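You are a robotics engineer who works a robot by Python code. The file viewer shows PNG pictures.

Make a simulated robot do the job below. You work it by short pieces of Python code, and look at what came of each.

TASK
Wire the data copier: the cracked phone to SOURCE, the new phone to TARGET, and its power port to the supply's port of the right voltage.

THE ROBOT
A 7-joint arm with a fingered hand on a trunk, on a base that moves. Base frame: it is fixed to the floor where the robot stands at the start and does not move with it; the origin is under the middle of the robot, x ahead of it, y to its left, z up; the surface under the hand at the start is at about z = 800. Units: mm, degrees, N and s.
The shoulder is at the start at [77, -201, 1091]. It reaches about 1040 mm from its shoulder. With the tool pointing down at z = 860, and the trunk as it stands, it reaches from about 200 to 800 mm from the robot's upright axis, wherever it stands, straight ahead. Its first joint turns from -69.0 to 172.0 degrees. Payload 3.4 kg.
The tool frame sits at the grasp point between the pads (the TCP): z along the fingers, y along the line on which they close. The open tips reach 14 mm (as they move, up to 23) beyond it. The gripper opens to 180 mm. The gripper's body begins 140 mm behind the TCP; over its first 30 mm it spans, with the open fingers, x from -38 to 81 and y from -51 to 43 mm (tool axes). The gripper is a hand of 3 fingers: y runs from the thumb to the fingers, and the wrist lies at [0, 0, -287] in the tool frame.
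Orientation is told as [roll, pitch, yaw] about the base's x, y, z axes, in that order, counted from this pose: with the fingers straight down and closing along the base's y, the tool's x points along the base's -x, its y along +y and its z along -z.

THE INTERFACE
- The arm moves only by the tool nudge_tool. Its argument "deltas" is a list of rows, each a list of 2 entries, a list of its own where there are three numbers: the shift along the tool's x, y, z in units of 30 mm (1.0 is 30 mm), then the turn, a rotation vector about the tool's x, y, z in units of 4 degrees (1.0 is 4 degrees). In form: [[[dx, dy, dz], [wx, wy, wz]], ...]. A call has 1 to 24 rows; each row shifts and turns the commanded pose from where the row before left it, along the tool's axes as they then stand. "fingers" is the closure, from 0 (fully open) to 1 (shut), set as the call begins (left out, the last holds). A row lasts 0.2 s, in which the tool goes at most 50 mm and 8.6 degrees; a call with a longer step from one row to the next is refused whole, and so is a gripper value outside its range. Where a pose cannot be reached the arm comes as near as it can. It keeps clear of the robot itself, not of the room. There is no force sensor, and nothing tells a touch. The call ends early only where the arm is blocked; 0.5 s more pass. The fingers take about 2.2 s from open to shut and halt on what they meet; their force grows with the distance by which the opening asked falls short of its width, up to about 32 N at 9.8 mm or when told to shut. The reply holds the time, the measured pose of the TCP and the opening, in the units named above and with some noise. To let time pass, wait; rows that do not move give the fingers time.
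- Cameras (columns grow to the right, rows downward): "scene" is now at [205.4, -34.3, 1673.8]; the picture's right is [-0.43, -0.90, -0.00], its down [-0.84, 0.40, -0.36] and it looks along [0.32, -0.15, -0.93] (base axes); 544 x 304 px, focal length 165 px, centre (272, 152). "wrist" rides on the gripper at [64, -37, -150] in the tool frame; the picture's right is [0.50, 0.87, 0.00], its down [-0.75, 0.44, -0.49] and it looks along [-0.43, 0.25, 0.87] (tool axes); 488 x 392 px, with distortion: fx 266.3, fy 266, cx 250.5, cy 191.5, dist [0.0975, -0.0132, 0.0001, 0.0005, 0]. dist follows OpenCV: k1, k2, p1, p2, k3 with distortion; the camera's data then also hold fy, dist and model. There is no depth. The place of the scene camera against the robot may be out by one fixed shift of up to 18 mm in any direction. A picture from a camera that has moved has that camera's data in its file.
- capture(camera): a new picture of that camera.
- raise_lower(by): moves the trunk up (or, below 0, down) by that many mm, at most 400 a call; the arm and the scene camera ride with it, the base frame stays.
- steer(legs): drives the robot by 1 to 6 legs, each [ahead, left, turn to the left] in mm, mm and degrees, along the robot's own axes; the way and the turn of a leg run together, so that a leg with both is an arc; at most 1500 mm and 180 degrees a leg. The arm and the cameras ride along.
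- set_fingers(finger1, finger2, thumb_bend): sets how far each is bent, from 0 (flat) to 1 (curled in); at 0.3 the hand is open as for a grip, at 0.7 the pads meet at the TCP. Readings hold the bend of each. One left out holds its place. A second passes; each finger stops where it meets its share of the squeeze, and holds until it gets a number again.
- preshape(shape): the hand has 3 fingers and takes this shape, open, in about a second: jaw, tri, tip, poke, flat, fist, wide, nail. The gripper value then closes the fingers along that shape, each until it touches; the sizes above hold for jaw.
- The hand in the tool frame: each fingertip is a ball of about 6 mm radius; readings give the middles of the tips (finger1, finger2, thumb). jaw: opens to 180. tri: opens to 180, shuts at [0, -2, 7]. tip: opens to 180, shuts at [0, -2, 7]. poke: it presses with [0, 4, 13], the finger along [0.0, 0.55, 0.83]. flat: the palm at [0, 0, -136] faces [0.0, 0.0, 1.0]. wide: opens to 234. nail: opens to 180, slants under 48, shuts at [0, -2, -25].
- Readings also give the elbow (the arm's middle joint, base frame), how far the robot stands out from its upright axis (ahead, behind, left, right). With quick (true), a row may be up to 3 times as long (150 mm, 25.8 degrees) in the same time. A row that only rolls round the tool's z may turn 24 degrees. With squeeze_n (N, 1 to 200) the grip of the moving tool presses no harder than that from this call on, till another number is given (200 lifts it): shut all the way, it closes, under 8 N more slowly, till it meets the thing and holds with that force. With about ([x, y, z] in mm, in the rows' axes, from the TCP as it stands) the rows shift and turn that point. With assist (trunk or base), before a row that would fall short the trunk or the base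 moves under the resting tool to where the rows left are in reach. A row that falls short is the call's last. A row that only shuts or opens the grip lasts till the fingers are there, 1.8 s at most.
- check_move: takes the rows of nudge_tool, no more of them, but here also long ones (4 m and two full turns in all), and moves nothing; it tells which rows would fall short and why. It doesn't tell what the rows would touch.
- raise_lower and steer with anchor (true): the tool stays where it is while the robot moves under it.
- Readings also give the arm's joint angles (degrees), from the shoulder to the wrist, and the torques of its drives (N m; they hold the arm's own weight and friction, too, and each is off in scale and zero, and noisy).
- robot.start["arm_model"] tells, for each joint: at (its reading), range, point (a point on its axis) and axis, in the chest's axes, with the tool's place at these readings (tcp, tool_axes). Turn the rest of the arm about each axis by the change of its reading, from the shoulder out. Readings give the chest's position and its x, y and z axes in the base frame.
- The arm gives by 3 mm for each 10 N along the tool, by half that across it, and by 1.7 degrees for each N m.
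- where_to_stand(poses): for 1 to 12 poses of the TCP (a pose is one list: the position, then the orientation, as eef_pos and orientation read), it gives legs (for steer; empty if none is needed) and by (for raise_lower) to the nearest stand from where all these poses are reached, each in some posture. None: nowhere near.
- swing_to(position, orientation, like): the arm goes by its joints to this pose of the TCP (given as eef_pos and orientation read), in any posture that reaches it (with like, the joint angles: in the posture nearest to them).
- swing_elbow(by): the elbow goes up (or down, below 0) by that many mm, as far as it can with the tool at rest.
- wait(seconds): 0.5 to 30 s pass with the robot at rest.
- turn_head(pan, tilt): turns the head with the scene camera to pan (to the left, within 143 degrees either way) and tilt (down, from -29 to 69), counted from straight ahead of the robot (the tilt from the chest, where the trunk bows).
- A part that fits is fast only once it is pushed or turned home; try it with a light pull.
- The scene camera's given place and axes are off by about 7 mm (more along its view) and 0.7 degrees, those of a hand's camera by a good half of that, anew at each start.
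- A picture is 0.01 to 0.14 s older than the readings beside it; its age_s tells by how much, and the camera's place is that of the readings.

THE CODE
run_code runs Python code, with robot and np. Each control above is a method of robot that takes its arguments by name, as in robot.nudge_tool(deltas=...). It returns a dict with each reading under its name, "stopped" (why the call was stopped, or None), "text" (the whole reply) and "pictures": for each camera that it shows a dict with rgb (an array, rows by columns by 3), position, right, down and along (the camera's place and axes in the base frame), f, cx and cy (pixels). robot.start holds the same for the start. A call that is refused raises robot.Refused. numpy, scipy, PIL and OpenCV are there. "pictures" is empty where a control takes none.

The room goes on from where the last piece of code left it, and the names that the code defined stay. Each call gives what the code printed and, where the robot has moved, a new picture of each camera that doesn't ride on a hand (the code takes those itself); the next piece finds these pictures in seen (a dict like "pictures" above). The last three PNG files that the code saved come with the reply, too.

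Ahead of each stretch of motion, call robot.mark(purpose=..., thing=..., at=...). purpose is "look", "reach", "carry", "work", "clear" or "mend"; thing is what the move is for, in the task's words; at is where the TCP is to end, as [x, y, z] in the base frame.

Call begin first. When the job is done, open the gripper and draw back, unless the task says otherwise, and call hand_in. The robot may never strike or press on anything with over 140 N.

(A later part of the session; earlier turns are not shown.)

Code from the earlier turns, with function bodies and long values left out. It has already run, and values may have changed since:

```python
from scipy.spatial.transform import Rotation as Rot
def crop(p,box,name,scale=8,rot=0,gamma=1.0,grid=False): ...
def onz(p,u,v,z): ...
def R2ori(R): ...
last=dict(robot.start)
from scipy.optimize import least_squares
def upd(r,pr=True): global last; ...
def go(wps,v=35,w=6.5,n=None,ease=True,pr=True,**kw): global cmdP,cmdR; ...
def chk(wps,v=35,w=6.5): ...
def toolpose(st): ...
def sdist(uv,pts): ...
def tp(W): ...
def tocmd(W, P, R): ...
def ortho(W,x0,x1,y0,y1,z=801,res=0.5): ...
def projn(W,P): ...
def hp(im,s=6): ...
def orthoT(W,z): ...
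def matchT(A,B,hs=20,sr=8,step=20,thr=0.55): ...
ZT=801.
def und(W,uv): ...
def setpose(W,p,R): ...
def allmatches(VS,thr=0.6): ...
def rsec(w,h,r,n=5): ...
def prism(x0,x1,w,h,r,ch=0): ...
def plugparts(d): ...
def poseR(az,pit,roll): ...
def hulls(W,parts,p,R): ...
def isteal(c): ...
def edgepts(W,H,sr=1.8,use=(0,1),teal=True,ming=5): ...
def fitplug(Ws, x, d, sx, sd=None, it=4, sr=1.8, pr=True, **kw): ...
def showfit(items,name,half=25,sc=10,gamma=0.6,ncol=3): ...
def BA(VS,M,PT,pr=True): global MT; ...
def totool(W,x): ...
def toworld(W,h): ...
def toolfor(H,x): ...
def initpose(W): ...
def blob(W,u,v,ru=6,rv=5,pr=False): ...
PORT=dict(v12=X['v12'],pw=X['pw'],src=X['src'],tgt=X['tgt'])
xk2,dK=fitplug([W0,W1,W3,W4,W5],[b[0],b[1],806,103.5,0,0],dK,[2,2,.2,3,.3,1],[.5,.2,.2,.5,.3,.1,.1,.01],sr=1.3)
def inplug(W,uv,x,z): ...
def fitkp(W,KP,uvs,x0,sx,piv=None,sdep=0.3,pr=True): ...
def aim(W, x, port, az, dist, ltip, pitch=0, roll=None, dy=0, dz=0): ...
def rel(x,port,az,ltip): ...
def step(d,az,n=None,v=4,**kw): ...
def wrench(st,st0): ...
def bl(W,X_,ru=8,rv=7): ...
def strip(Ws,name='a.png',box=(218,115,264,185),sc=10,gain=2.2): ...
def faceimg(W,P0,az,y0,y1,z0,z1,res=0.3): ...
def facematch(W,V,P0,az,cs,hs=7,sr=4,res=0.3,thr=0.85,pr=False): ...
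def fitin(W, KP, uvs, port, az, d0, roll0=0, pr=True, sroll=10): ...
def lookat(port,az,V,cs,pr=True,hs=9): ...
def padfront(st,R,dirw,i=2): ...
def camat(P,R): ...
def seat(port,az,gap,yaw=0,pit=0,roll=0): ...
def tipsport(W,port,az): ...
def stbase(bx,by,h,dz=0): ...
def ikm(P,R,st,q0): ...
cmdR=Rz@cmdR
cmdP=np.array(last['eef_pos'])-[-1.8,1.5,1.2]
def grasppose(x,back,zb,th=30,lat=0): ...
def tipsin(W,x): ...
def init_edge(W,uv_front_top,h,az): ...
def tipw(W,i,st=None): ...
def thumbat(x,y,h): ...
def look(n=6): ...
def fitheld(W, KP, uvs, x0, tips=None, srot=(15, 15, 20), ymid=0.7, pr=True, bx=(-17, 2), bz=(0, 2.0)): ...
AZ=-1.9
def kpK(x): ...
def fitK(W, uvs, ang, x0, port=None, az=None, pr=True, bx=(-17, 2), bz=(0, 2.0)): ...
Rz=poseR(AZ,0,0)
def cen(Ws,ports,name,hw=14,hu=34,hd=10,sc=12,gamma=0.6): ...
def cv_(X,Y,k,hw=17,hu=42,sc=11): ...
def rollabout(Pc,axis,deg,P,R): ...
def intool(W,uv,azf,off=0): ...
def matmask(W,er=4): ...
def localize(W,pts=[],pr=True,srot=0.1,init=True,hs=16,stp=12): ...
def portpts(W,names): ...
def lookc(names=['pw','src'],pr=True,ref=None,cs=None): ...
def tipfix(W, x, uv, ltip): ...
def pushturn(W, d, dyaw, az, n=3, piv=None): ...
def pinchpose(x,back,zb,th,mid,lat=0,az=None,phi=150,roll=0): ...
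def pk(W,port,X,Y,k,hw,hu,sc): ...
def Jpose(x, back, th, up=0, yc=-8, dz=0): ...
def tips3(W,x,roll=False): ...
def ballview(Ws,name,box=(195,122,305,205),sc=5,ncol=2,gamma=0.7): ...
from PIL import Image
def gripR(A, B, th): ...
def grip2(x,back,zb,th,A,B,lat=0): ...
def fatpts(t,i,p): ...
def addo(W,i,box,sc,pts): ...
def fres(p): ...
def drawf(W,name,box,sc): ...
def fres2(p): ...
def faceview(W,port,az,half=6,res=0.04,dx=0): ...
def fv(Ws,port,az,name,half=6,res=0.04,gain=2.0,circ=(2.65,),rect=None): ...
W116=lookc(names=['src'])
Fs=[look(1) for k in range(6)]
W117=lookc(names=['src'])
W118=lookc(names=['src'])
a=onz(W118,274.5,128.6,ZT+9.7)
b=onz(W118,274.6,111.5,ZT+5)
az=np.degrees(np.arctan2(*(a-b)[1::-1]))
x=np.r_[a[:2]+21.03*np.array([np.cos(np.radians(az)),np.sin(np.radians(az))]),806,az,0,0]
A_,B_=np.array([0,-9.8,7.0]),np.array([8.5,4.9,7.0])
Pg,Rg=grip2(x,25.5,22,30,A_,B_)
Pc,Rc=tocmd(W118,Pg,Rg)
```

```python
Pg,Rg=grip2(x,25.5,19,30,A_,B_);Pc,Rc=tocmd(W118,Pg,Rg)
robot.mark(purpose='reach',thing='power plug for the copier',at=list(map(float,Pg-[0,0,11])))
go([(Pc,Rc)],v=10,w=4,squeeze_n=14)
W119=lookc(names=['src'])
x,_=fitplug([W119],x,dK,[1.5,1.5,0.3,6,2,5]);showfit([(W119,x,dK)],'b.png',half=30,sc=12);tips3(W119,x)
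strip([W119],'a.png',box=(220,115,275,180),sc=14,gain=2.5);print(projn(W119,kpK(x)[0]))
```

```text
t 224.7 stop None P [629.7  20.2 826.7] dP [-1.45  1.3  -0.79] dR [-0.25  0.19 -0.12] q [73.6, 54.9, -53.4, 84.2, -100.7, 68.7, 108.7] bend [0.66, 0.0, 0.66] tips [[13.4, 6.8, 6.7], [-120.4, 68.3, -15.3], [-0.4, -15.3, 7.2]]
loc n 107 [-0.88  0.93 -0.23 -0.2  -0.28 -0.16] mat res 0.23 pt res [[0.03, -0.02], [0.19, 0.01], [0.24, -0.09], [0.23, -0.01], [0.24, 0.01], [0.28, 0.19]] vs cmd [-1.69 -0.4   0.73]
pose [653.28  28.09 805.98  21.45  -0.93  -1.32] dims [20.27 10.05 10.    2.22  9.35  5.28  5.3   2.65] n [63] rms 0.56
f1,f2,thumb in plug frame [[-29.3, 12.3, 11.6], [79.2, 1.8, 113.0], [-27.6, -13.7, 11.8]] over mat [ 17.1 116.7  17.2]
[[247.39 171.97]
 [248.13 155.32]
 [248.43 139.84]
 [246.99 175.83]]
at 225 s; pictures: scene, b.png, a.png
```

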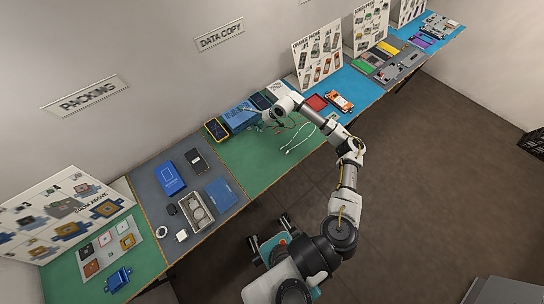

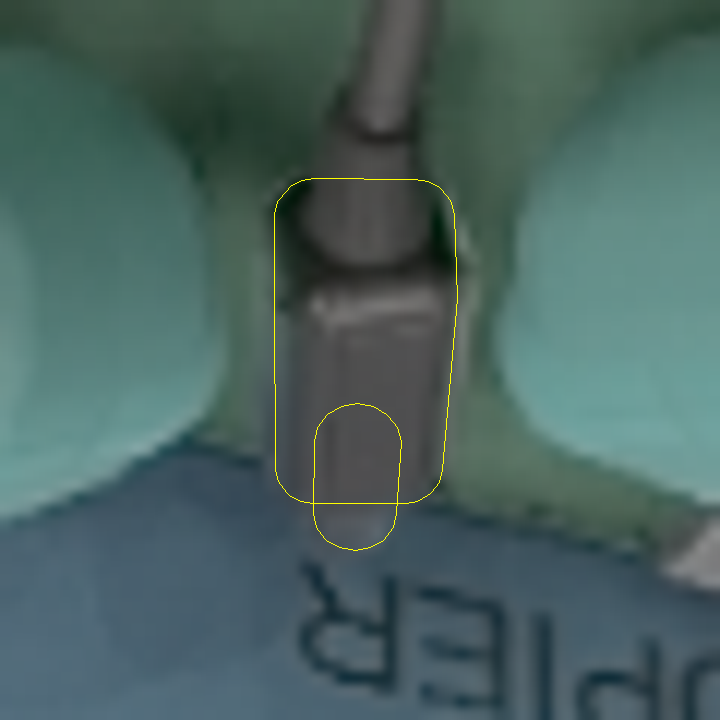

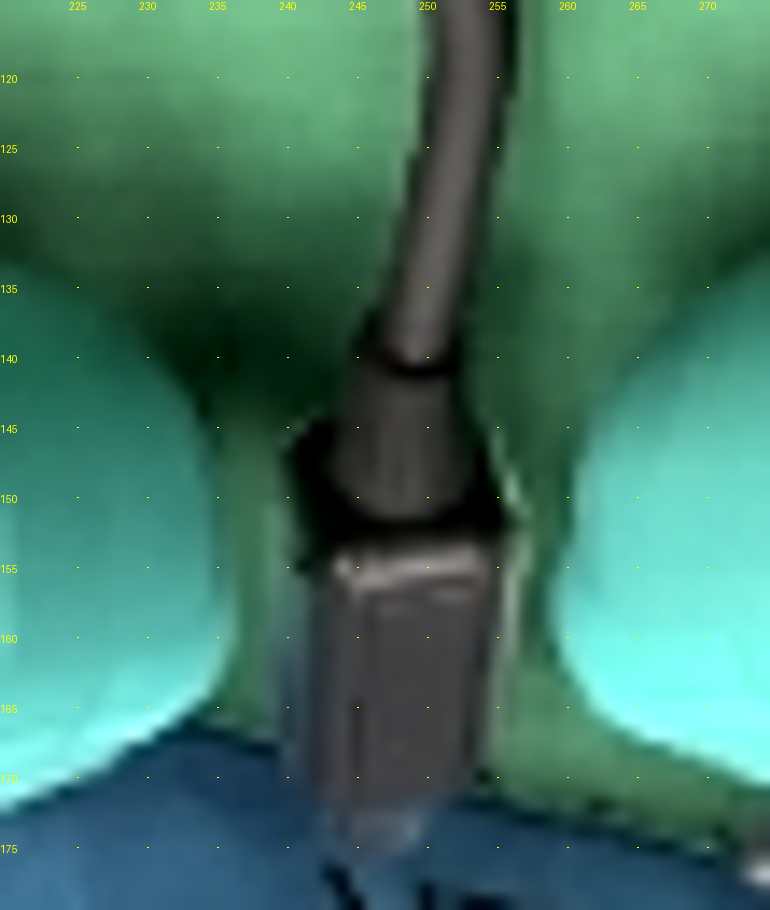

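```python
x[2]=806;x[4]=0;x[5]=0
upd(robot.set_fingers(finger1=0.675,thumb_bend=0.675))
A_,B_=np.array([0,-12.,7.0]),np.array([10.4,6.0,7.0])
Pg,Rg=grip2(x,25.8,8.2,30,A_,B_);Pc,Rc=tocmd(W119,Pg,Rg)
go([(Pc+[0,0,4],Rc),(Pc,Rc)],n=5)
W120=lookc(names=['src']);st0=last
x2,_=fitplug([W120],x,dK,[1.,1.,0.3,4,2,5]);tips3(W120,x);tips3(W120,x2)
ballview(['W119','W120'],'a.png',box=(205,120,295,200),sc=8)
```

```text
t 225.6 stop None P [629.9  20.2 826.8] dP [-1.25  1.3  -0.69] dR [-0.25  0.19 -0.12] q [73.6, 54.9, -53.4, 84.2, -100.7, 68.7, 108.7] bend [0.67, 0.0, 0.67] tips [[12.5, 6.1, 6.9], [-120.4, 68.3, -15.3], [0.3, -12.9, 7.1]]
t 227.1 stop None P [630.1  20.3 818.8] dP [-1.9   0.84  1.18] dR [-0.05  0.24 -0.08] q [72.8, 54.9, -53.6, 84.6, -101.8, 67.6, 110.7] bend [0.67, 0.0, 0.67] tips [[11.7, 7.4, 6.8], [-120.4, 68.3, -15.3], [0.3, -12.9, 7.1]]
loc n 103 [-0.47  0.56 -0.11 -0.11 -0.17 -0.09] mat res 0.22 pt res [[0.06, 0.01], [0.2, -0.12], [0.21, 0.0], [0.16, -0.08], [0.2, 0.01], [0.23, 0.19]] vs cmd [-1.87 -0.41  1.6 ]
pose [652.88  27.54 805.82  20.28   0.68  -1.82] dims [20.27 10.05 10.    2.22  9.35  5.28  5.3   2.65] n [47] rms 0.48
f1,f2,thumb in plug frame [[-26.4, 12.3, 4.0], [81.7, -1.4, 102.9], [-26.5, -10.9, 3.5]] over mat [  9.  107.9   8.5]
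f1,f2,thumb in plug frame [[-26.0, 12.2, 4.5], [83.5, 0.7, 102.1], [-25.6, -11.1, 4.0]] over mat [  9.  107.9   8.5]
at 227 s; pictures: scene, a.png
```

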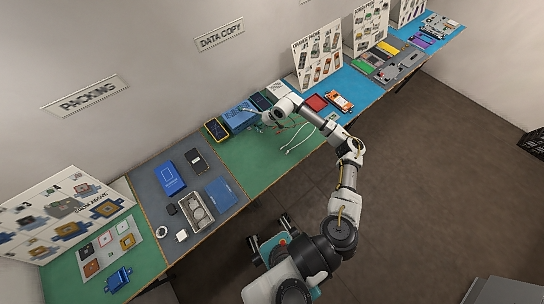

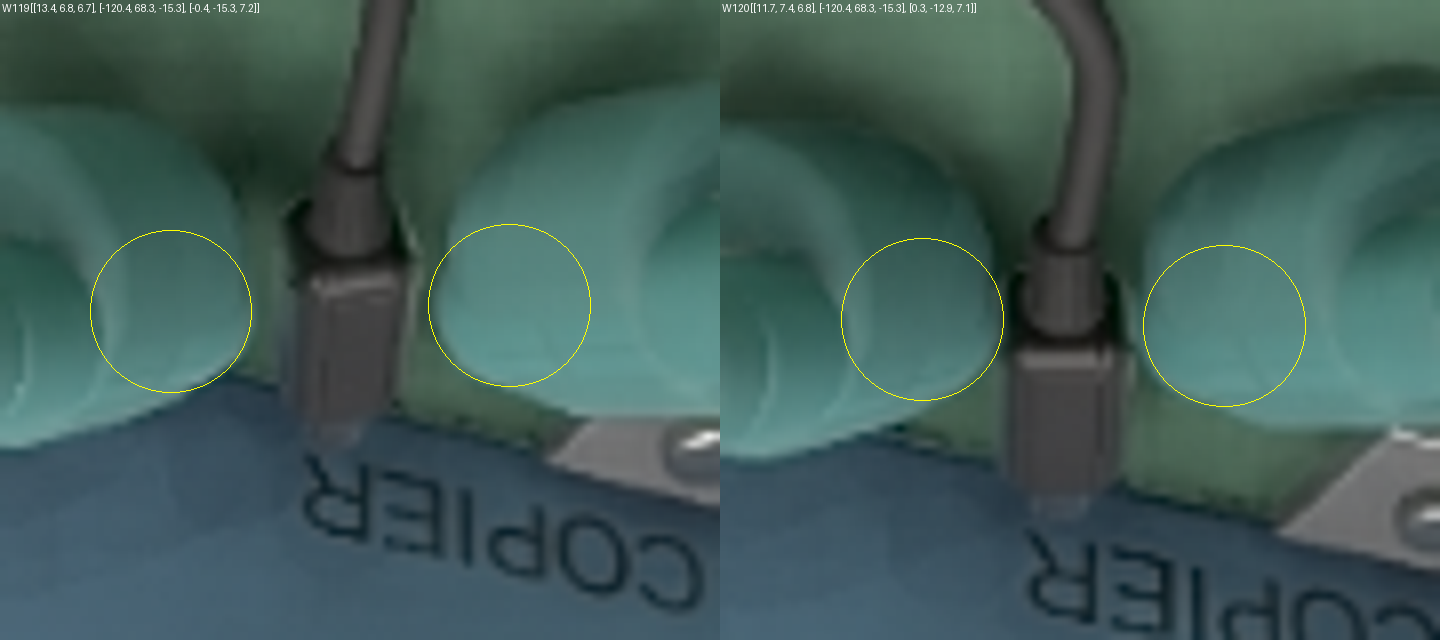

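```python
go([(cmdP+poseR(x[3],0,0)@[-0.3,-0.5,-1.6],cmdR)],n=2)
W121=lookc(names=['src']);tips3(W121,x2);print(wrench(last,st0))
upd(robot.set_fingers(finger1=0.76,thumb_bend=0.76))
upd(robot.wait(seconds=0.5))
W122=lookc(names=['src']);tips3(W122,x2);print(wrench(last,st0))
ballview(['W121','W122'],'a.png',box=(205,120,295,200),sc=8)
```

```text
t 228.0 stop None P [630.9  21.3 817.4] dP [-1.    2.42  1.38] dR [-0.05  0.24 -0.08] q [72.8, 54.8, -53.6, 84.5, -101.8, 67.6, 110.6] bend [0.67, 0.0, 0.66] tips [[11.0, 6.9, 6.9], [-120.4, 68.3, -15.3], [0.3, -12.9, 7.1]]
loc n 92 [-0.25  0.45 -0.01 -0.03 -0.12 -0.06] mat res 0.21 pt res [[0.01, -0.01], [0.09, -0.02], [0.1, -0.13], [0.14, -0.03], [0.11, -0.02], [0.16, 0.16]] vs cmd [-1.68  0.23  2.46]
f1,f2,thumb in plug frame [[-25.6, 11.4, 3.9], [83.5, 0.8, 101.4], [-25.5, -11.1, 3.3]] over mat [  8.4 107.2   7.8]
[ 0.36 -0.33 -1.54]
t 228.9 stop None P [629.4  20.1 815.3] dP [-2.5   1.22 -0.72] dR [-0.09  0.46 -0.03] q [72.7, 54.8, -53.7, 84.5, -101.8, 67.6, 110.6] bend [0.68, 0.0, 0.68] tips [[8.0, 7.3, 7.4], [-120.4, 68.3, -15.3], [0.5, -8.8, 6.2]]
t 229.4 stop None P [629.4  20.1 815.3] dP [-2.5   1.22 -0.72] dR [-0.09  0.46 -0.03] q [72.7, 54.8, -53.7, 84.5, -101.8, 67.6, 110.6] bend [0.68, 0.0, 0.68] tips [[8.0, 7.3, 7.4], [-120.4, 68.3, -15.3], [0.5, -8.8, 6.2]]
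loc n 108 [-0.4   0.43 -0.12 -0.1  -0.13 -0.08] mat res 0.18 pt res [[0.07, 0.03], [0.19, -0.1], [0.19, -0.09], [0.17, -0.01], [0.17, 0.01], [0.17, 0.17]] vs cmd [-2.46 -0.09  0.66]
f1,f2,thumb in plug frame [[-23.8, 10.3, 3.2], [83.0, 0.7, 99.2], [-25.4, -7.4, 3.3]] over mat [  7.8 105.    7.8]
[2.77 0.25 0.98]
at 229 s; pictures: scene, a.png
```

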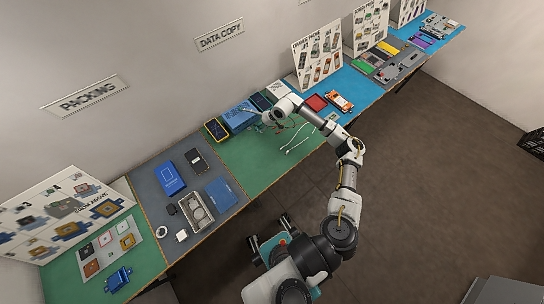

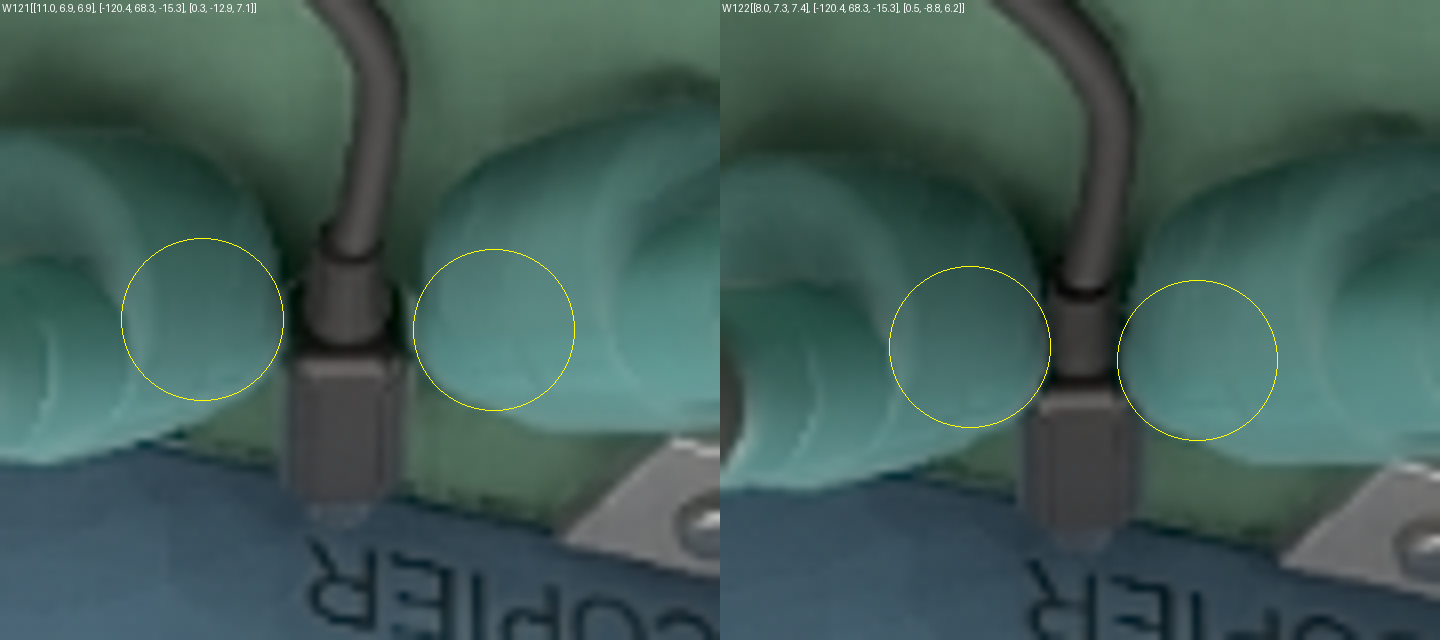

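```python
x3,_=fitplug([W122],x2+[0,0.8,0,-1,0,0],dK,[1.,1.,0.3,4,2,5]);tips3(W122,x3)
Pa,Ra=aim(W122,x3,PORT['pw'],AZ,13,9.35,roll=0)
robot.mark(purpose='carry',thing='power plug to the copier 12 V IN',at=list(map(float,Pa)))
go([(cmdP+[-9,-2,8],cmdR),(Pa,Ra)],v=7,w=4)
W123=lookc();st0=last
strip([W122,W123],'a.png',box=(226,138,274,200),sc=14,gain=2.2)
xb=toworld(W123,totool(W122,x3));print(xb,projn(W123,kpK(xb)[0]))
```

```text
pose [652.6   29.48 805.88  20.79   1.04   1.05] dims [20.27 10.05 10.    2.22  9.35  5.28  5.3   2.65] n [36] rms 0.41
f1,f2,thumb in plug frame [[-24.2, 8.6, 3.3], [83.2, -1.9, 98.7], [-25.9, -9.1, 3.4]] over mat [  7.8 105.    7.8]
t 231.8 stop None P [613.9   5.  852. ] dP [-1.28  1.53  0.32] dR [-0.14  0.52  0.06] q [77.5, 55.4, -54.4, 94.5, -115.9, 77.2, 143.1] bend [0.7, 0.0, 0.68] tips [[5.6, 4.5, 5.7], [-120.4, 68.3, -15.3], [-0.1, -7.3, 5.2]]
loc n 279 [-0.   -0.01 -0.02 -0.    0.    0.  ] mat res 0.14 pt res [[-0.04, -0.13], [-0.19, 0.14], [0.03, -0.09], [0.07, 0.02], [-0.01, 0.07], [0.02, -0.1], [0.04, 0.02]] vs cmd [-1.31  0.27  0.45]
[639.13   4.69 840.82  -1.42  -0.06   0.02] [[249.67 185.67]
 [250.2  169.07]
 [250.62 153.42]
 [249.52 189.42]]
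at 232 s; pictures: scene, a.png
```

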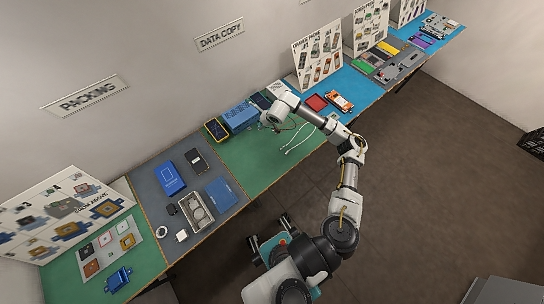

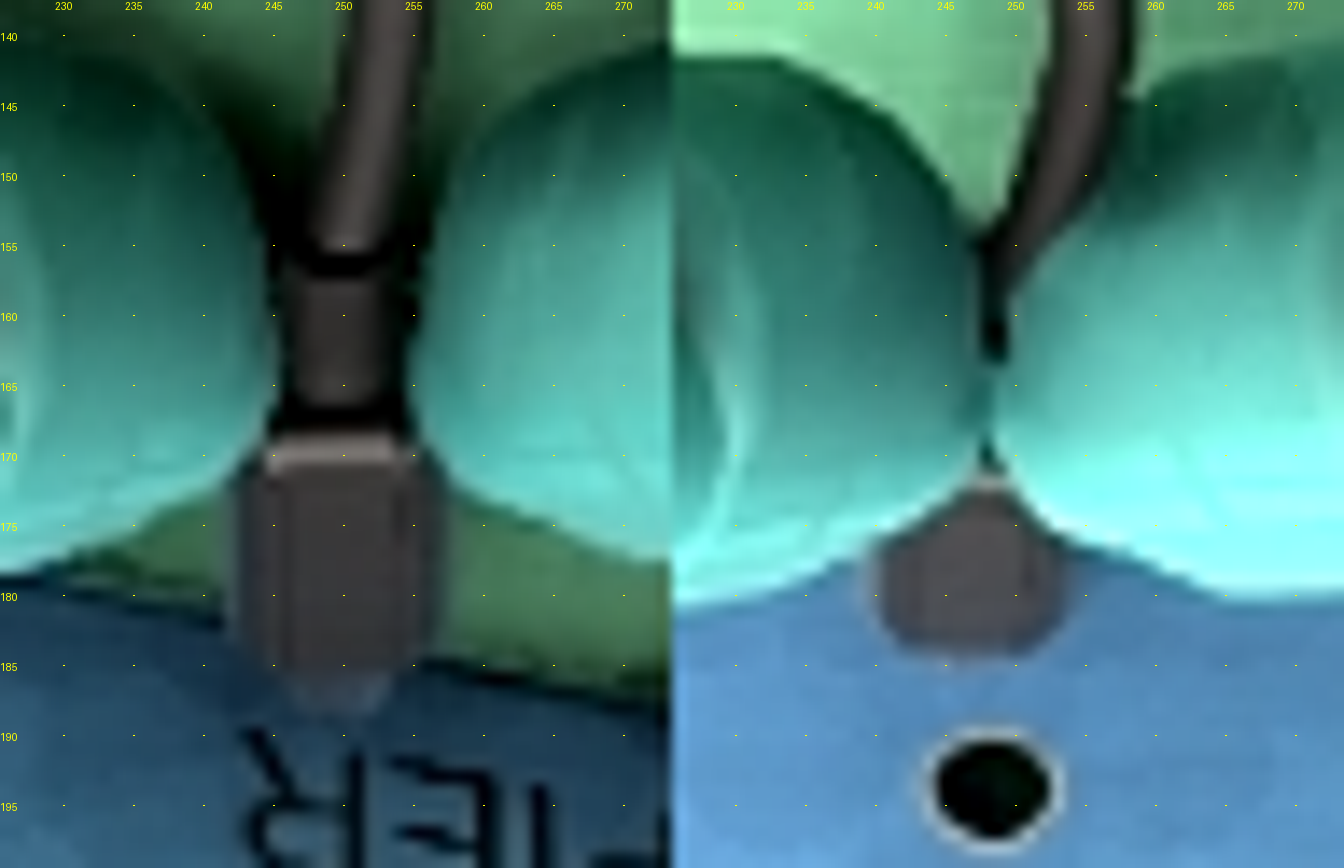

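```python
W123b=look(16);W123b.update({k:W123[k] for k in('position','right','down','along')})
crop(W123b,(225,120,275,200),'a.png',scale=13,gamma=0.6,grid=5)
P,R=tp(W123);T=P+np.array(last['fingertips'])[[0,2]]@R.T;m=T.mean(0)
items=[]
for back in(27,30,33):
  for up in(0,2,4):
    def f(y):
        K,Rx=kpK(np.r_[y,0]);l=Rx.T@(m-y[:3]);uv=projn(W123,K[:2])
        return np.r_[uv[0]-[246.3,184.3],uv[1]-[248,171.3],l-[-back,0,up]]
    s=least_squares(f,xb[:5]);y=np.r_[s.x,0];print(back,up,y.round(1),s.fun.round(1))
    if s.cost<1: items.append((W123b,y,dK))
showfit(items[:6],'b.png',half=24,sc=10)
```

```text
27 0 [639.5   2.4 839.   -3.8 -10.6   0. ] [ 0.1 -0.3 -0.3  1.7  0.9 -0.2  2.1]
27 2 [639.9   2.3 838.9  -3.8  -8.7   0. ] [ 0.1 -0.2 -0.2  0.8  0.5 -0.2  1. ]
27 4 [640.5   2.3 838.8  -3.8  -6.7   0. ] [ 0.   0.  -0.2 -0.   0.  -0.2 -0. ]
30 0 [642.    2.3 837.3  -3.6 -12.1   0. ] [ 0.1 -0.6 -0.3  2.4  1.  -0.3  2.6]
30 2 [642.4   2.3 837.2  -3.6 -10.1   0. ] [ 0.1 -0.4 -0.3  1.5  0.7 -0.3  1.6]
30 4 [642.9   2.3 837.2  -3.7  -7.9   0. ] [ 0.1 -0.2 -0.3  0.6  0.3 -0.3  0.6]
33 0 [644.5   2.3 835.4  -3.5 -13.8   0. ] [ 0.2 -1.1 -0.4  3.   1.  -0.3  2.9]
33 2 [644.9   2.2 835.5  -3.5 -11.6   0. ] [ 0.2 -0.8 -0.4  2.1  0.8 -0.3  2. ]
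33 4 [645.4   2.2 835.5  -3.5  -9.4   0. ] [ 0.1 -0.5 -0.4  1.3  0.5 -0.3  1.2]
at 232 s; pictures: a.png, b.png
```

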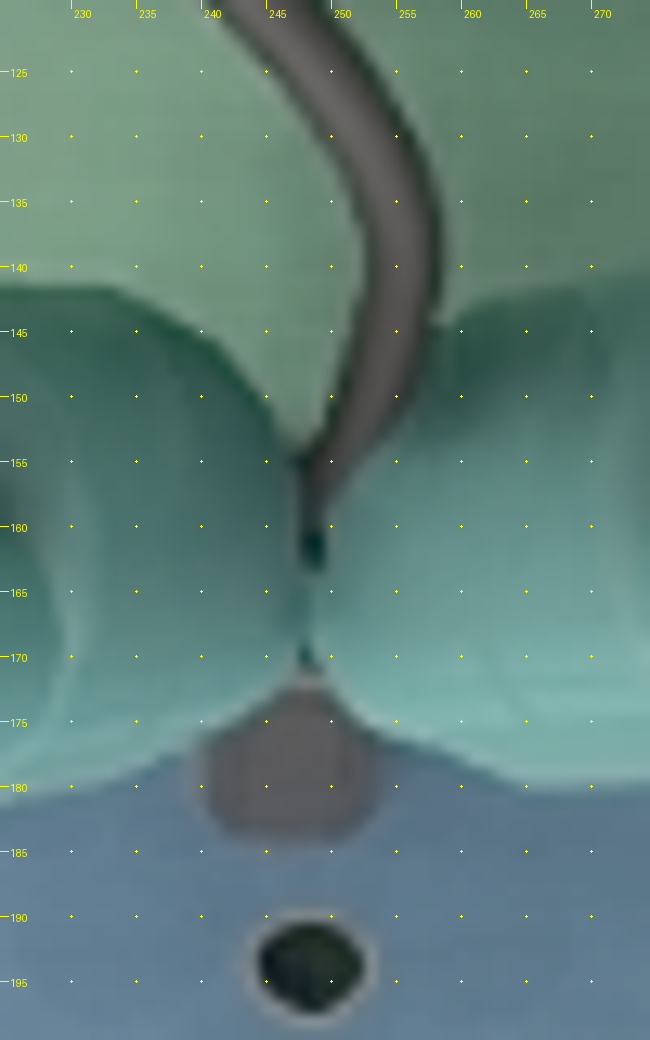

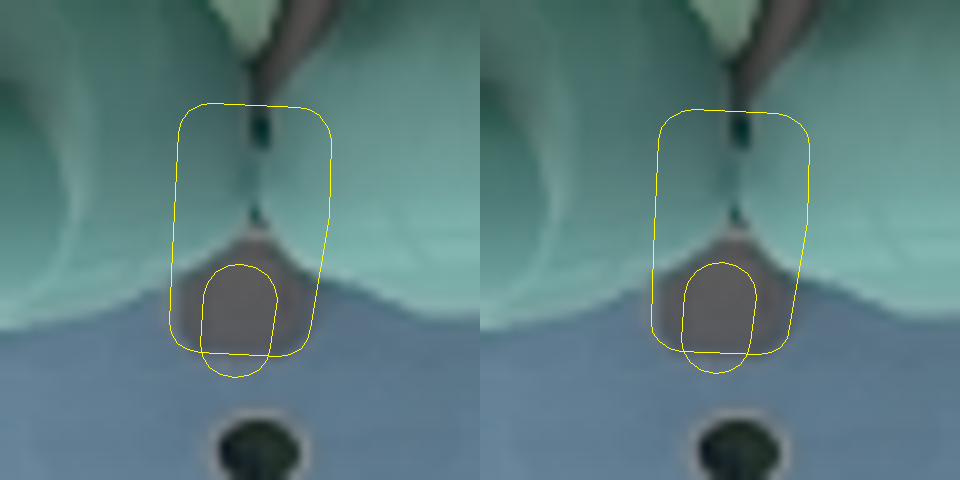

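```python
a=W123b['rgb'][150:200,228:268];ims=[]
for ch in[a[...,0],a[...,2],a[...,2]-a[...,0]]:
    lo,hi=np.percentile(ch[30:],[8,97]);ims.append(np.clip((ch-lo)/(hi-lo),0,1)*255)
Image.fromarray(np.hstack(ims).astype(np.uint8)).resize((120*12,50*12),Image.BICUBIC).save('a.png')
print(W123b['rgb'][150:192,248].round().astype(int).tolist())
print(W123b['rgb'][178:192,246].round().astype(int).tolist())
Image.fromarray(W123b['rgb'].astype(np.uint8)).resize((1464,1176),Image.LANCZOS).save('b.png')
```

```text
[[55, 85, 67], [53, 80, 64], [51, 74, 60], [44, 61, 51], [20, 30, 25], [5, 12, 10], [8, 15, 14], [11, 19, 18], [12, 20, 19], [12, 22, 21], [10, 22, 20], [4, 17, 15], [7, 22, 21], [16, 37, 35], [31, 57, 55], [26, 57, 54], [26, 59, 57], [29, 64, 61], [35, 73, 69], [28, 63, 60], [12, 40, 37], [37, 54, 52], [71, 79, 77], [43, 45, 44], [42, 41, 41], [47, 46, 47], [46, 46, 47], [46, 46, 47], [45, 45, 47], [44, 45, 47], [43, 44, 47], [45, 46, 48], [43, 45, 48], [41, 44, 49], [44, 52, 60], [54, 69, 83], [49, 70, 89], [47, 70, 91], [49, 72, 91], [54, 71, 84], [70, 80, 83], [8, 14, 11]]
[[45, 46, 47], [45, 46, 48], [44, 45, 47], [45, 46, 49], [44, 46, 49], [41, 45, 49], [45, 52, 60], [52, 66, 79], [52, 72, 90], [49, 74, 95], [50, 74, 94], [52, 73, 89], [66, 79, 88], [41, 48, 50]]
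at 232 s; pictures: a.png, b.png
```

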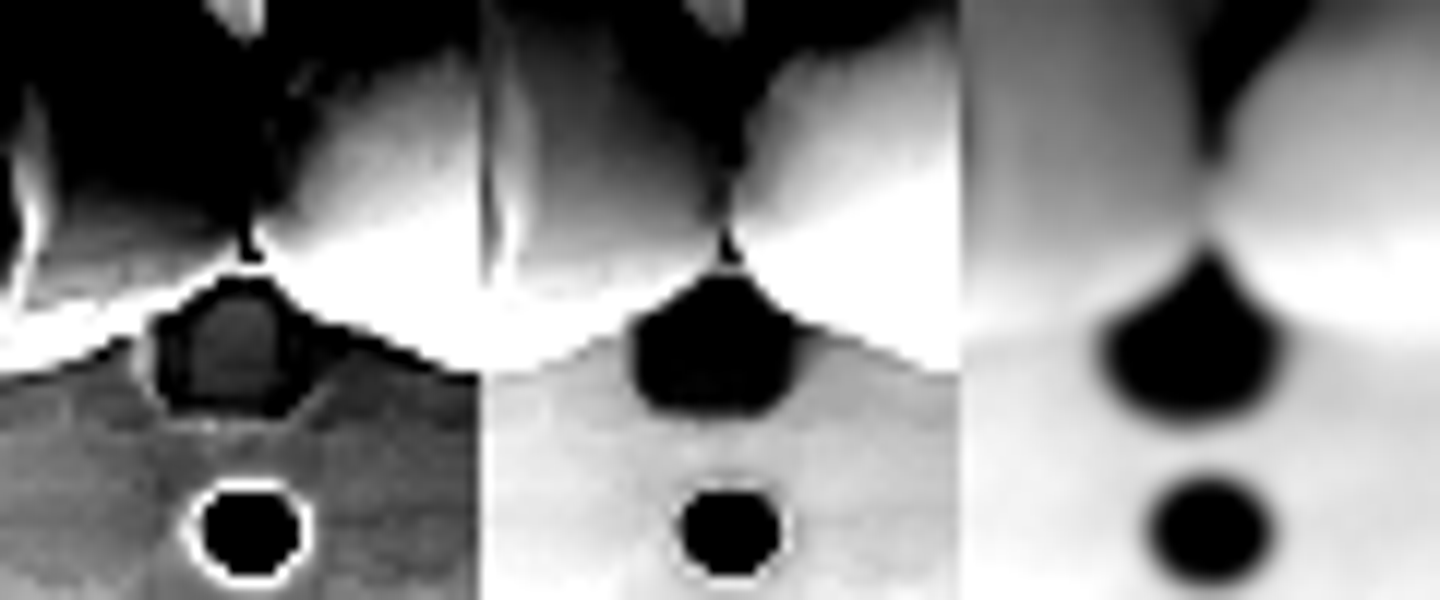

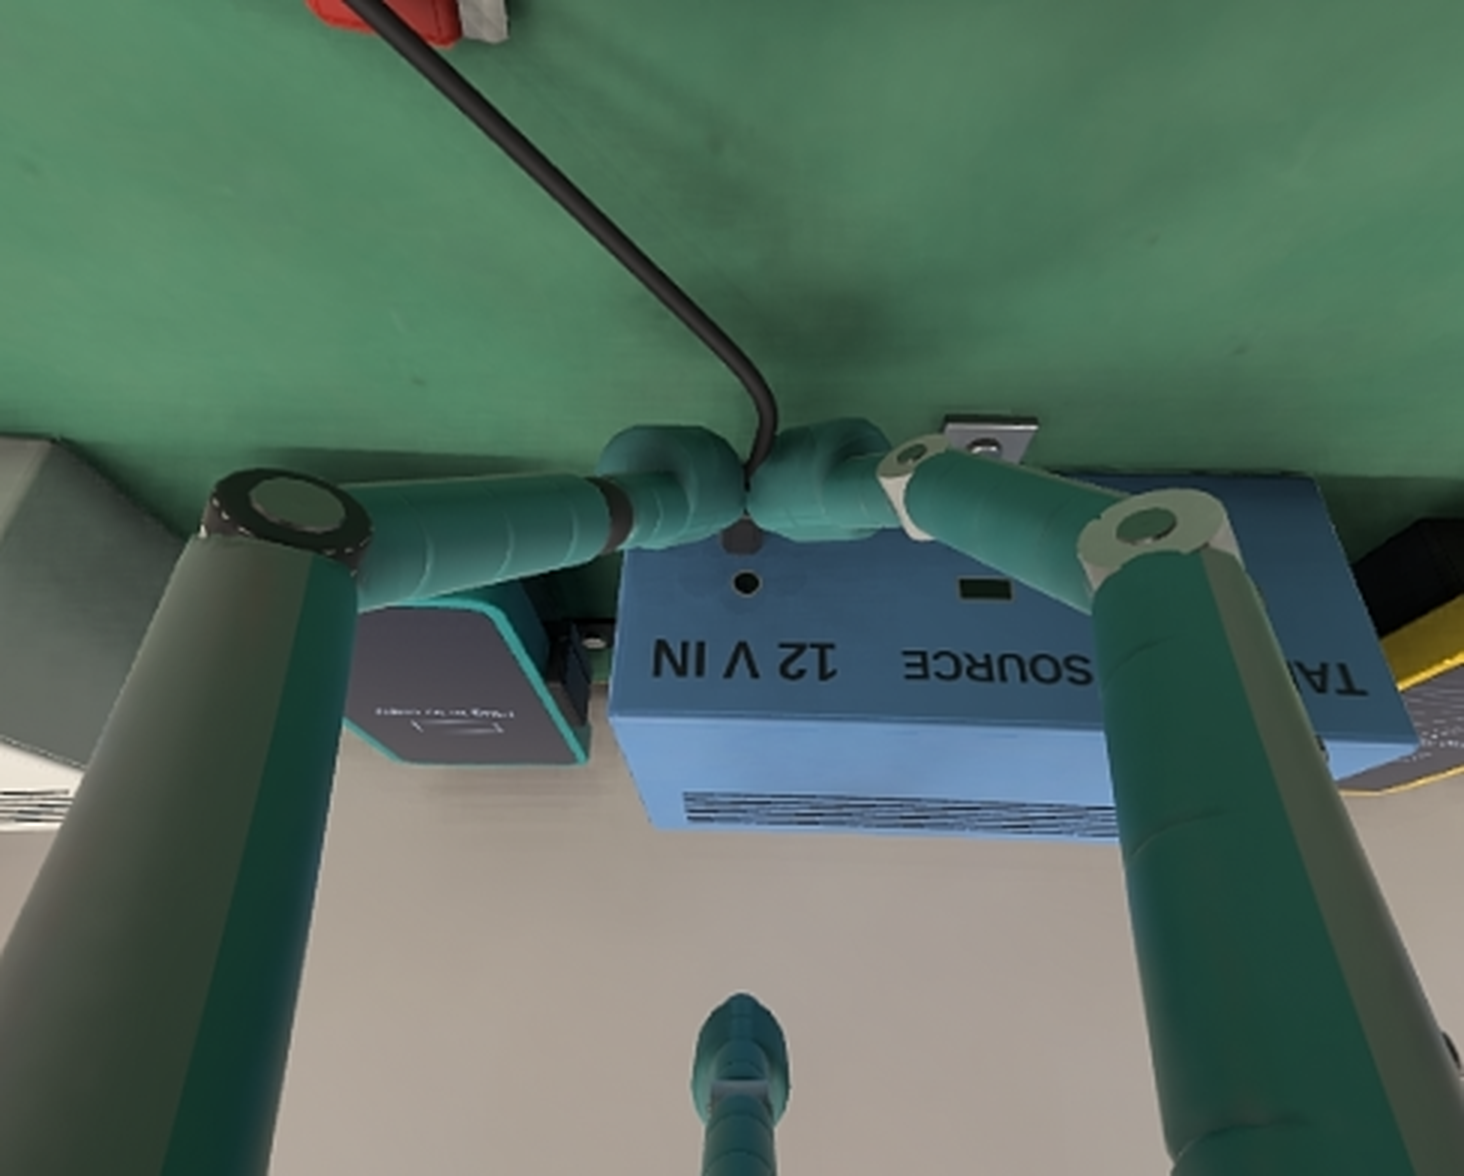

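```python
xc=np.array([641.7,2.3,838,-3.7,-8,0.])
Pa,Ra=aim(W123,xc,PORT['pw'],AZ,4.5,10,pitch=0)
go([(Pa,Ra)],n=7)
W124=lookc(names=['src']);st0=last
xf=toworld(W124,totool(W123,xc));rel(xf,PORT['pw'],AZ,10)
strip([W123,W124],'a.png',box=(226,138,274,200),sc=14,gain=2.2);fv([W124],PORT['pw'],AZ,'b.png',half=10)
```

```text
t 233.5 stop None P [615.6   4.6 851.4] dP [-2.01  0.39  0.69] dR [-0.03  0.48 -0.04] q [72.9, 59.7, -53.0, 100.4, -119.0, 67.7, 144.5] bend [0.7, 0.0, 0.68] tips [[5.2, 4.0, 4.7], [-120.4, 68.3, -15.3], [-0.1, -7.3, 5.2]]
loc n 236 [-0.14  0.44 -0.07 -0.04 -0.09 -0.05] mat res 0.15 pt res [[1.54, -0.48], [0.1, 0.02], [0.11, 0.02], [0.09, 0.01], [0.13, 0.07], [0.13, 0.16]] vs cmd [-2.25 -0.16  0.82]
tip rel port (axial,left,up) [-5.43 -0.66  0.32] yaw -0.3 pitch -0.1 roll 0.1
at 233 s; pictures: scene, a.png, b.png
```

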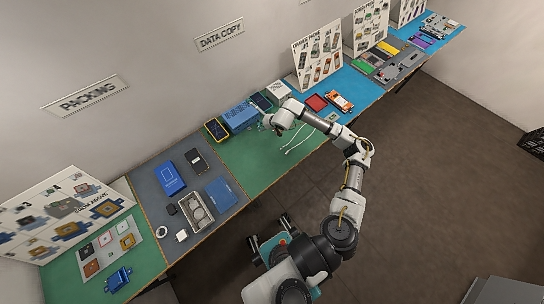

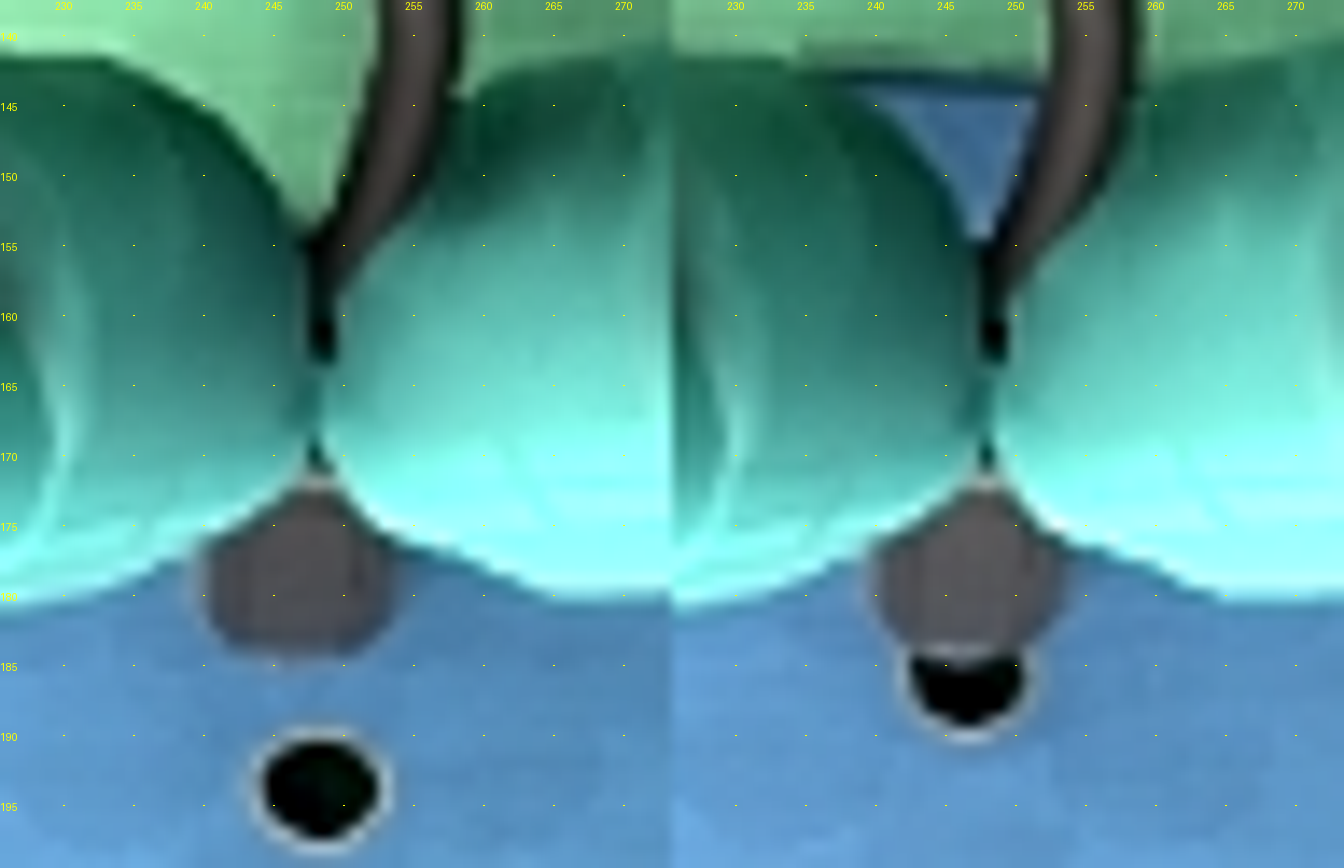

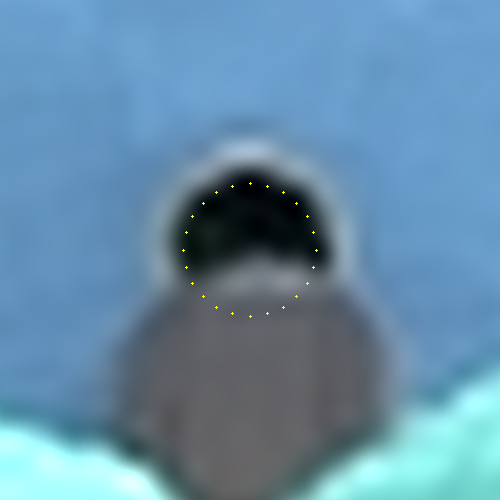

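```python
robot.mark(purpose='work',thing='push the power plug into 12 V IN',at=list(map(float,cmdP+Rz@[18,0,0])))
step([4.6,0.7,0.6],AZ,n=4)
W125=lookc(names=[]);print('F',Rz.T@wrench(last,st0))
xf=toworld(W125,totool(W123,xc));rel(xf,PORT['pw'],AZ,10)
strip([W124,W125],'a.png',box=(226,138,274,200),sc=14,gain=2.2);fv([W124,W125],PORT['pw'],AZ,'b.png',half=10)
```

```text
t 234.5 stop None P [619.8   6.3 851.1] dP [-2.43  1.54 -0.21] dR [ 0.03  0.56 -0.04] q [73.1, 59.1, -53.0, 99.5, -119.1, 67.7, 144.1] bend [0.7, 0.0, 0.68] tips [[5.2, 4.0, 4.7], [-120.4, 68.3, -15.3], [-0.1, -7.3, 5.2]]
loc n 240 [-0.07  0.08 -0.07 -0.03 -0.02 -0.01] mat res 0.15 pt res [[0.02, 0.04], [0.02, 0.01], [0.04, -0.05], [-0.03, -0.05], [-0.01, 0.1]] vs cmd [-2.68 -0.72  0.64]
F [-0.62 -0.75  0.25]
tip rel port (axial,left,up) [-1.24 -0.53  0.75] yaw -0.3 pitch -0.1 roll 0.1
at 234 s; pictures: scene, a.png, b.png
```

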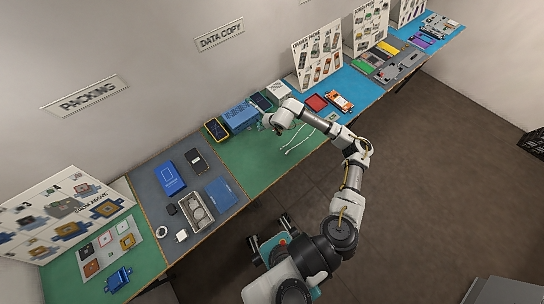

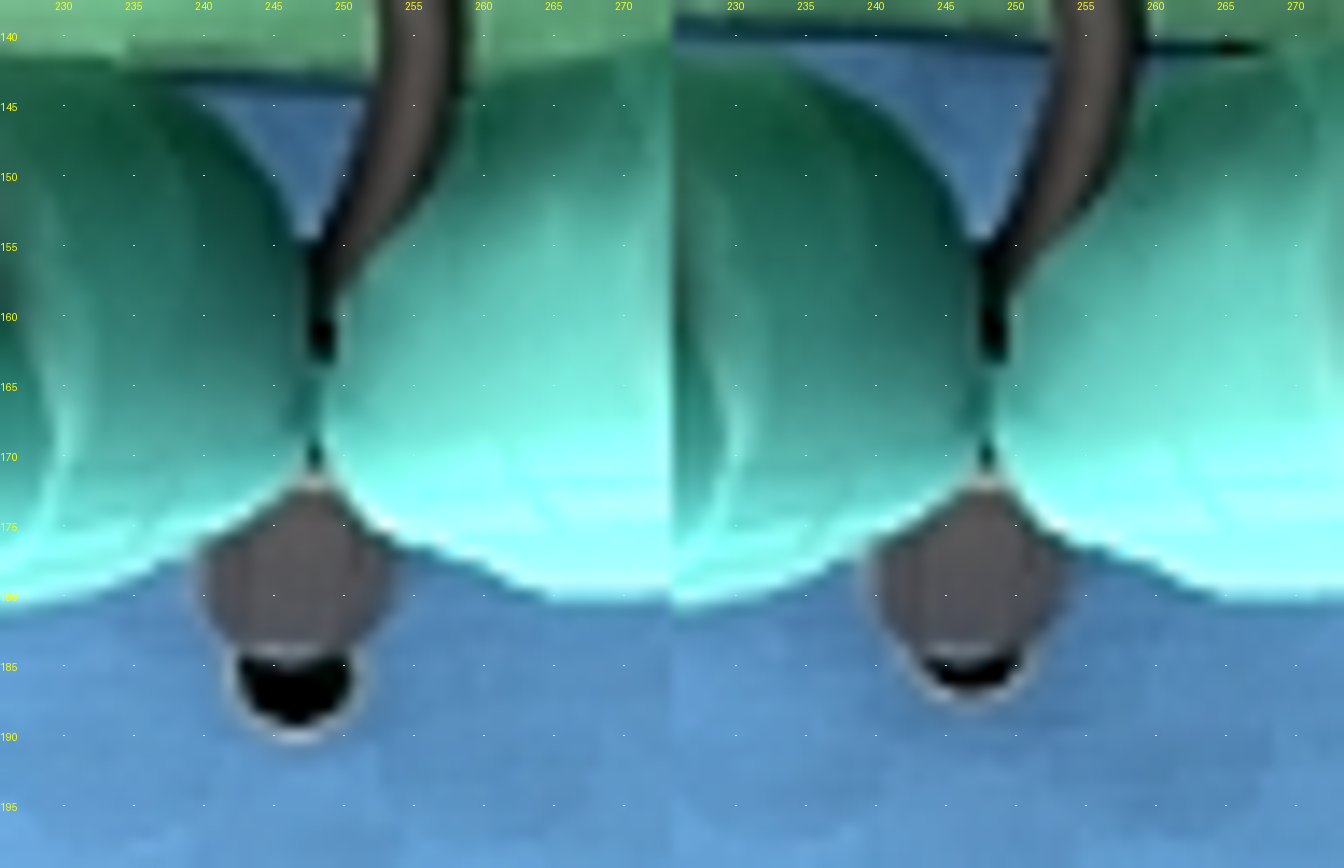

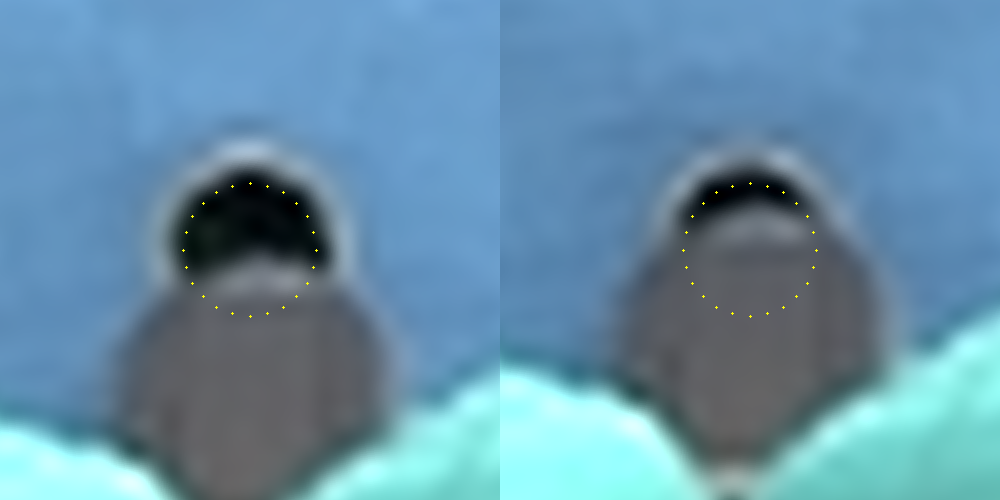

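```python
step([3.5,0.4,0.0],AZ,n=3)
W126=lookc(names=[]);print('F',Rz.T@wrench(last,st0))
xf=toworld(W126,totool(W123,xc));rel(xf,PORT['pw'],AZ,10)
strip([W125,W126],'a.png',box=(226,138,274,200),sc=14,gain=2.2);fv([W125,W126],PORT['pw'],AZ,'b.png',half=10)
```

```text
t 235.4 stop None P [622.    7.2 851. ] dP [-3.74  2.16 -0.31] dR [0.16 0.59 0.12] q [73.3, 58.5, -53.0, 98.9, -119.2, 67.9, 144.0] bend [0.7, 0.0, 0.68] tips [[6.2, 4.2, 5.2], [-120.4, 68.3, -15.3], [-0.1, -7.3, 5.2]]
loc n 206 [-0.11  0.22 -0.09 -0.04 -0.05 -0.02] mat res 0.13 pt res [[0.01, -0.03], [0.03, 0.01], [0.06, -0.03], [0.02, -0.04], [0.06, 0.16]] vs cmd [-2.98  0.14  0.84]
F [ 1.09 -1.21  1.33]
tip rel port (axial,left,up) [1.93 0.74 0.95] yaw -0.3 pitch -0.1 roll 0.1
at 235 s; pictures: scene, a.png, b.png
```

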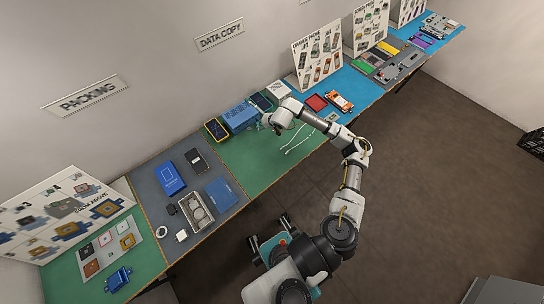

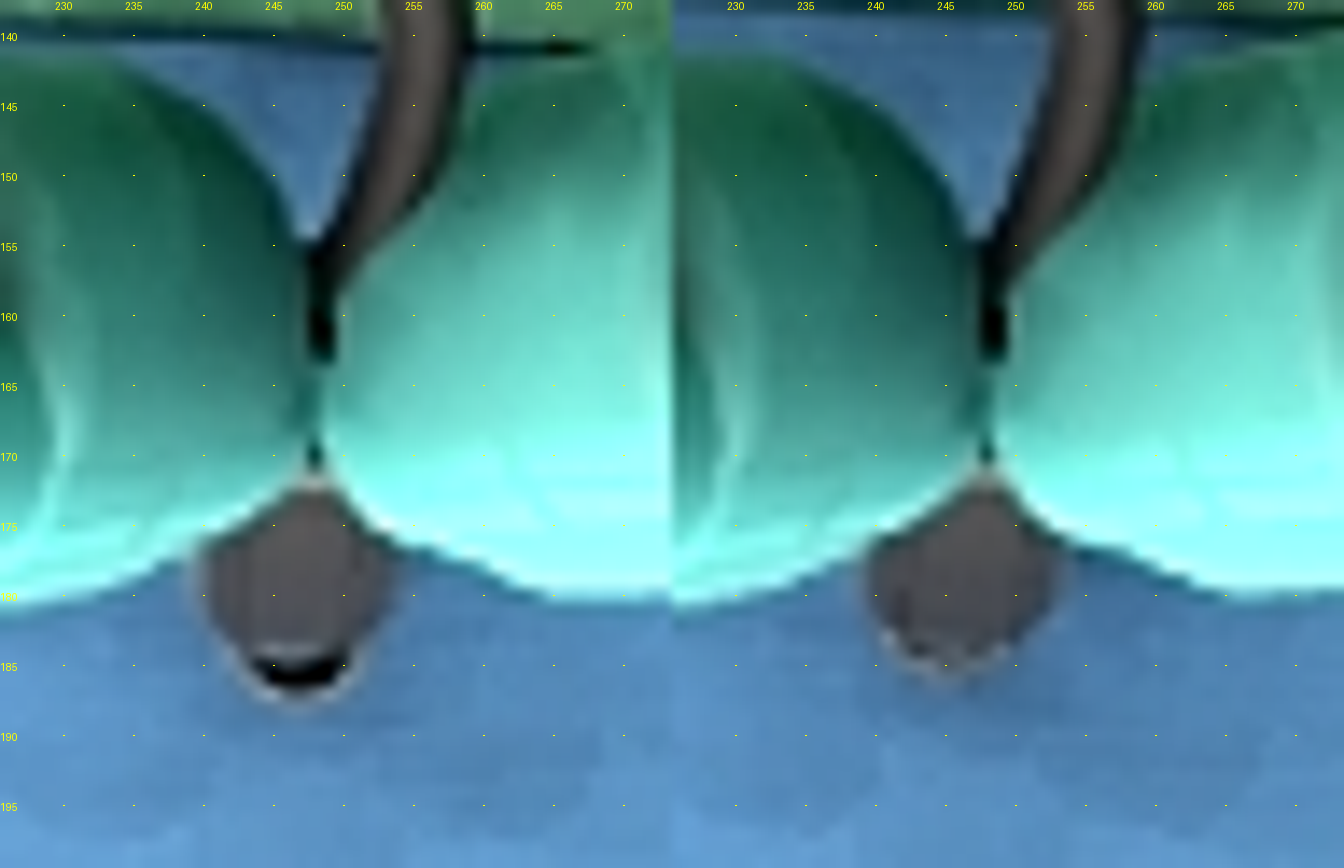

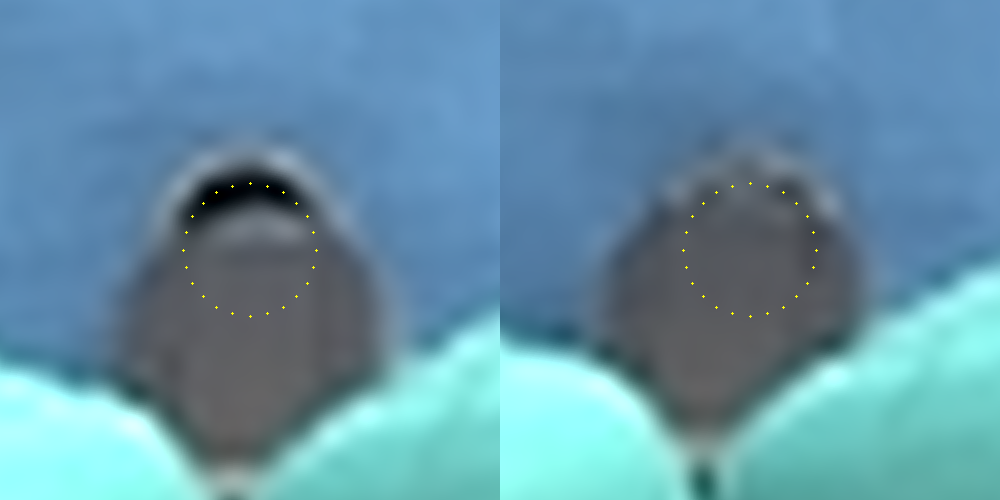

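```python
step([6,-0.8,-0.4],AZ,n=3)
W127=lookc(names=[]);print('F',Rz.T@wrench(last,st0));tipsport(W127,PORT['pw'],AZ)
strip([W126,W127],'a.png',box=(226,132,274,194),sc=14,gain=2.2);fv([W126,W127],PORT['pw'],AZ,'b.png',half=12,res=0.05)
```

```text
t 236.5 stop None P [627.8   5.1 851.5] dP [-3.91  1.06  0.59] dR [0.15 0.72 0.26] q [74.5, 58.2, -54.5, 97.8, -118.8, 67.5, 143.7] bend [0.7, 0.0, 0.68] tips [[7.0, 2.8, 5.1], [-120.4, 68.3, -15.3], [-0.1, -7.7, 4.9]]
loc n 182 [-0.26  0.49 -0.17 -0.1  -0.11 -0.05] mat res 0.14 pt res [[0.1, 0.03], [0.1, 0.02], [0.06, 0.04], [0.05, -0.02], [0.08, 0.14]] vs cmd [-5.   -0.13  0.96]
F [ 8.1  -0.06 -0.19]
tips rel port [array([-34.15,   5.2 ,   3.81]), array([-33.03,  -7.39,   4.78])]
at 237 s; pictures: scene, a.png, b.png
```

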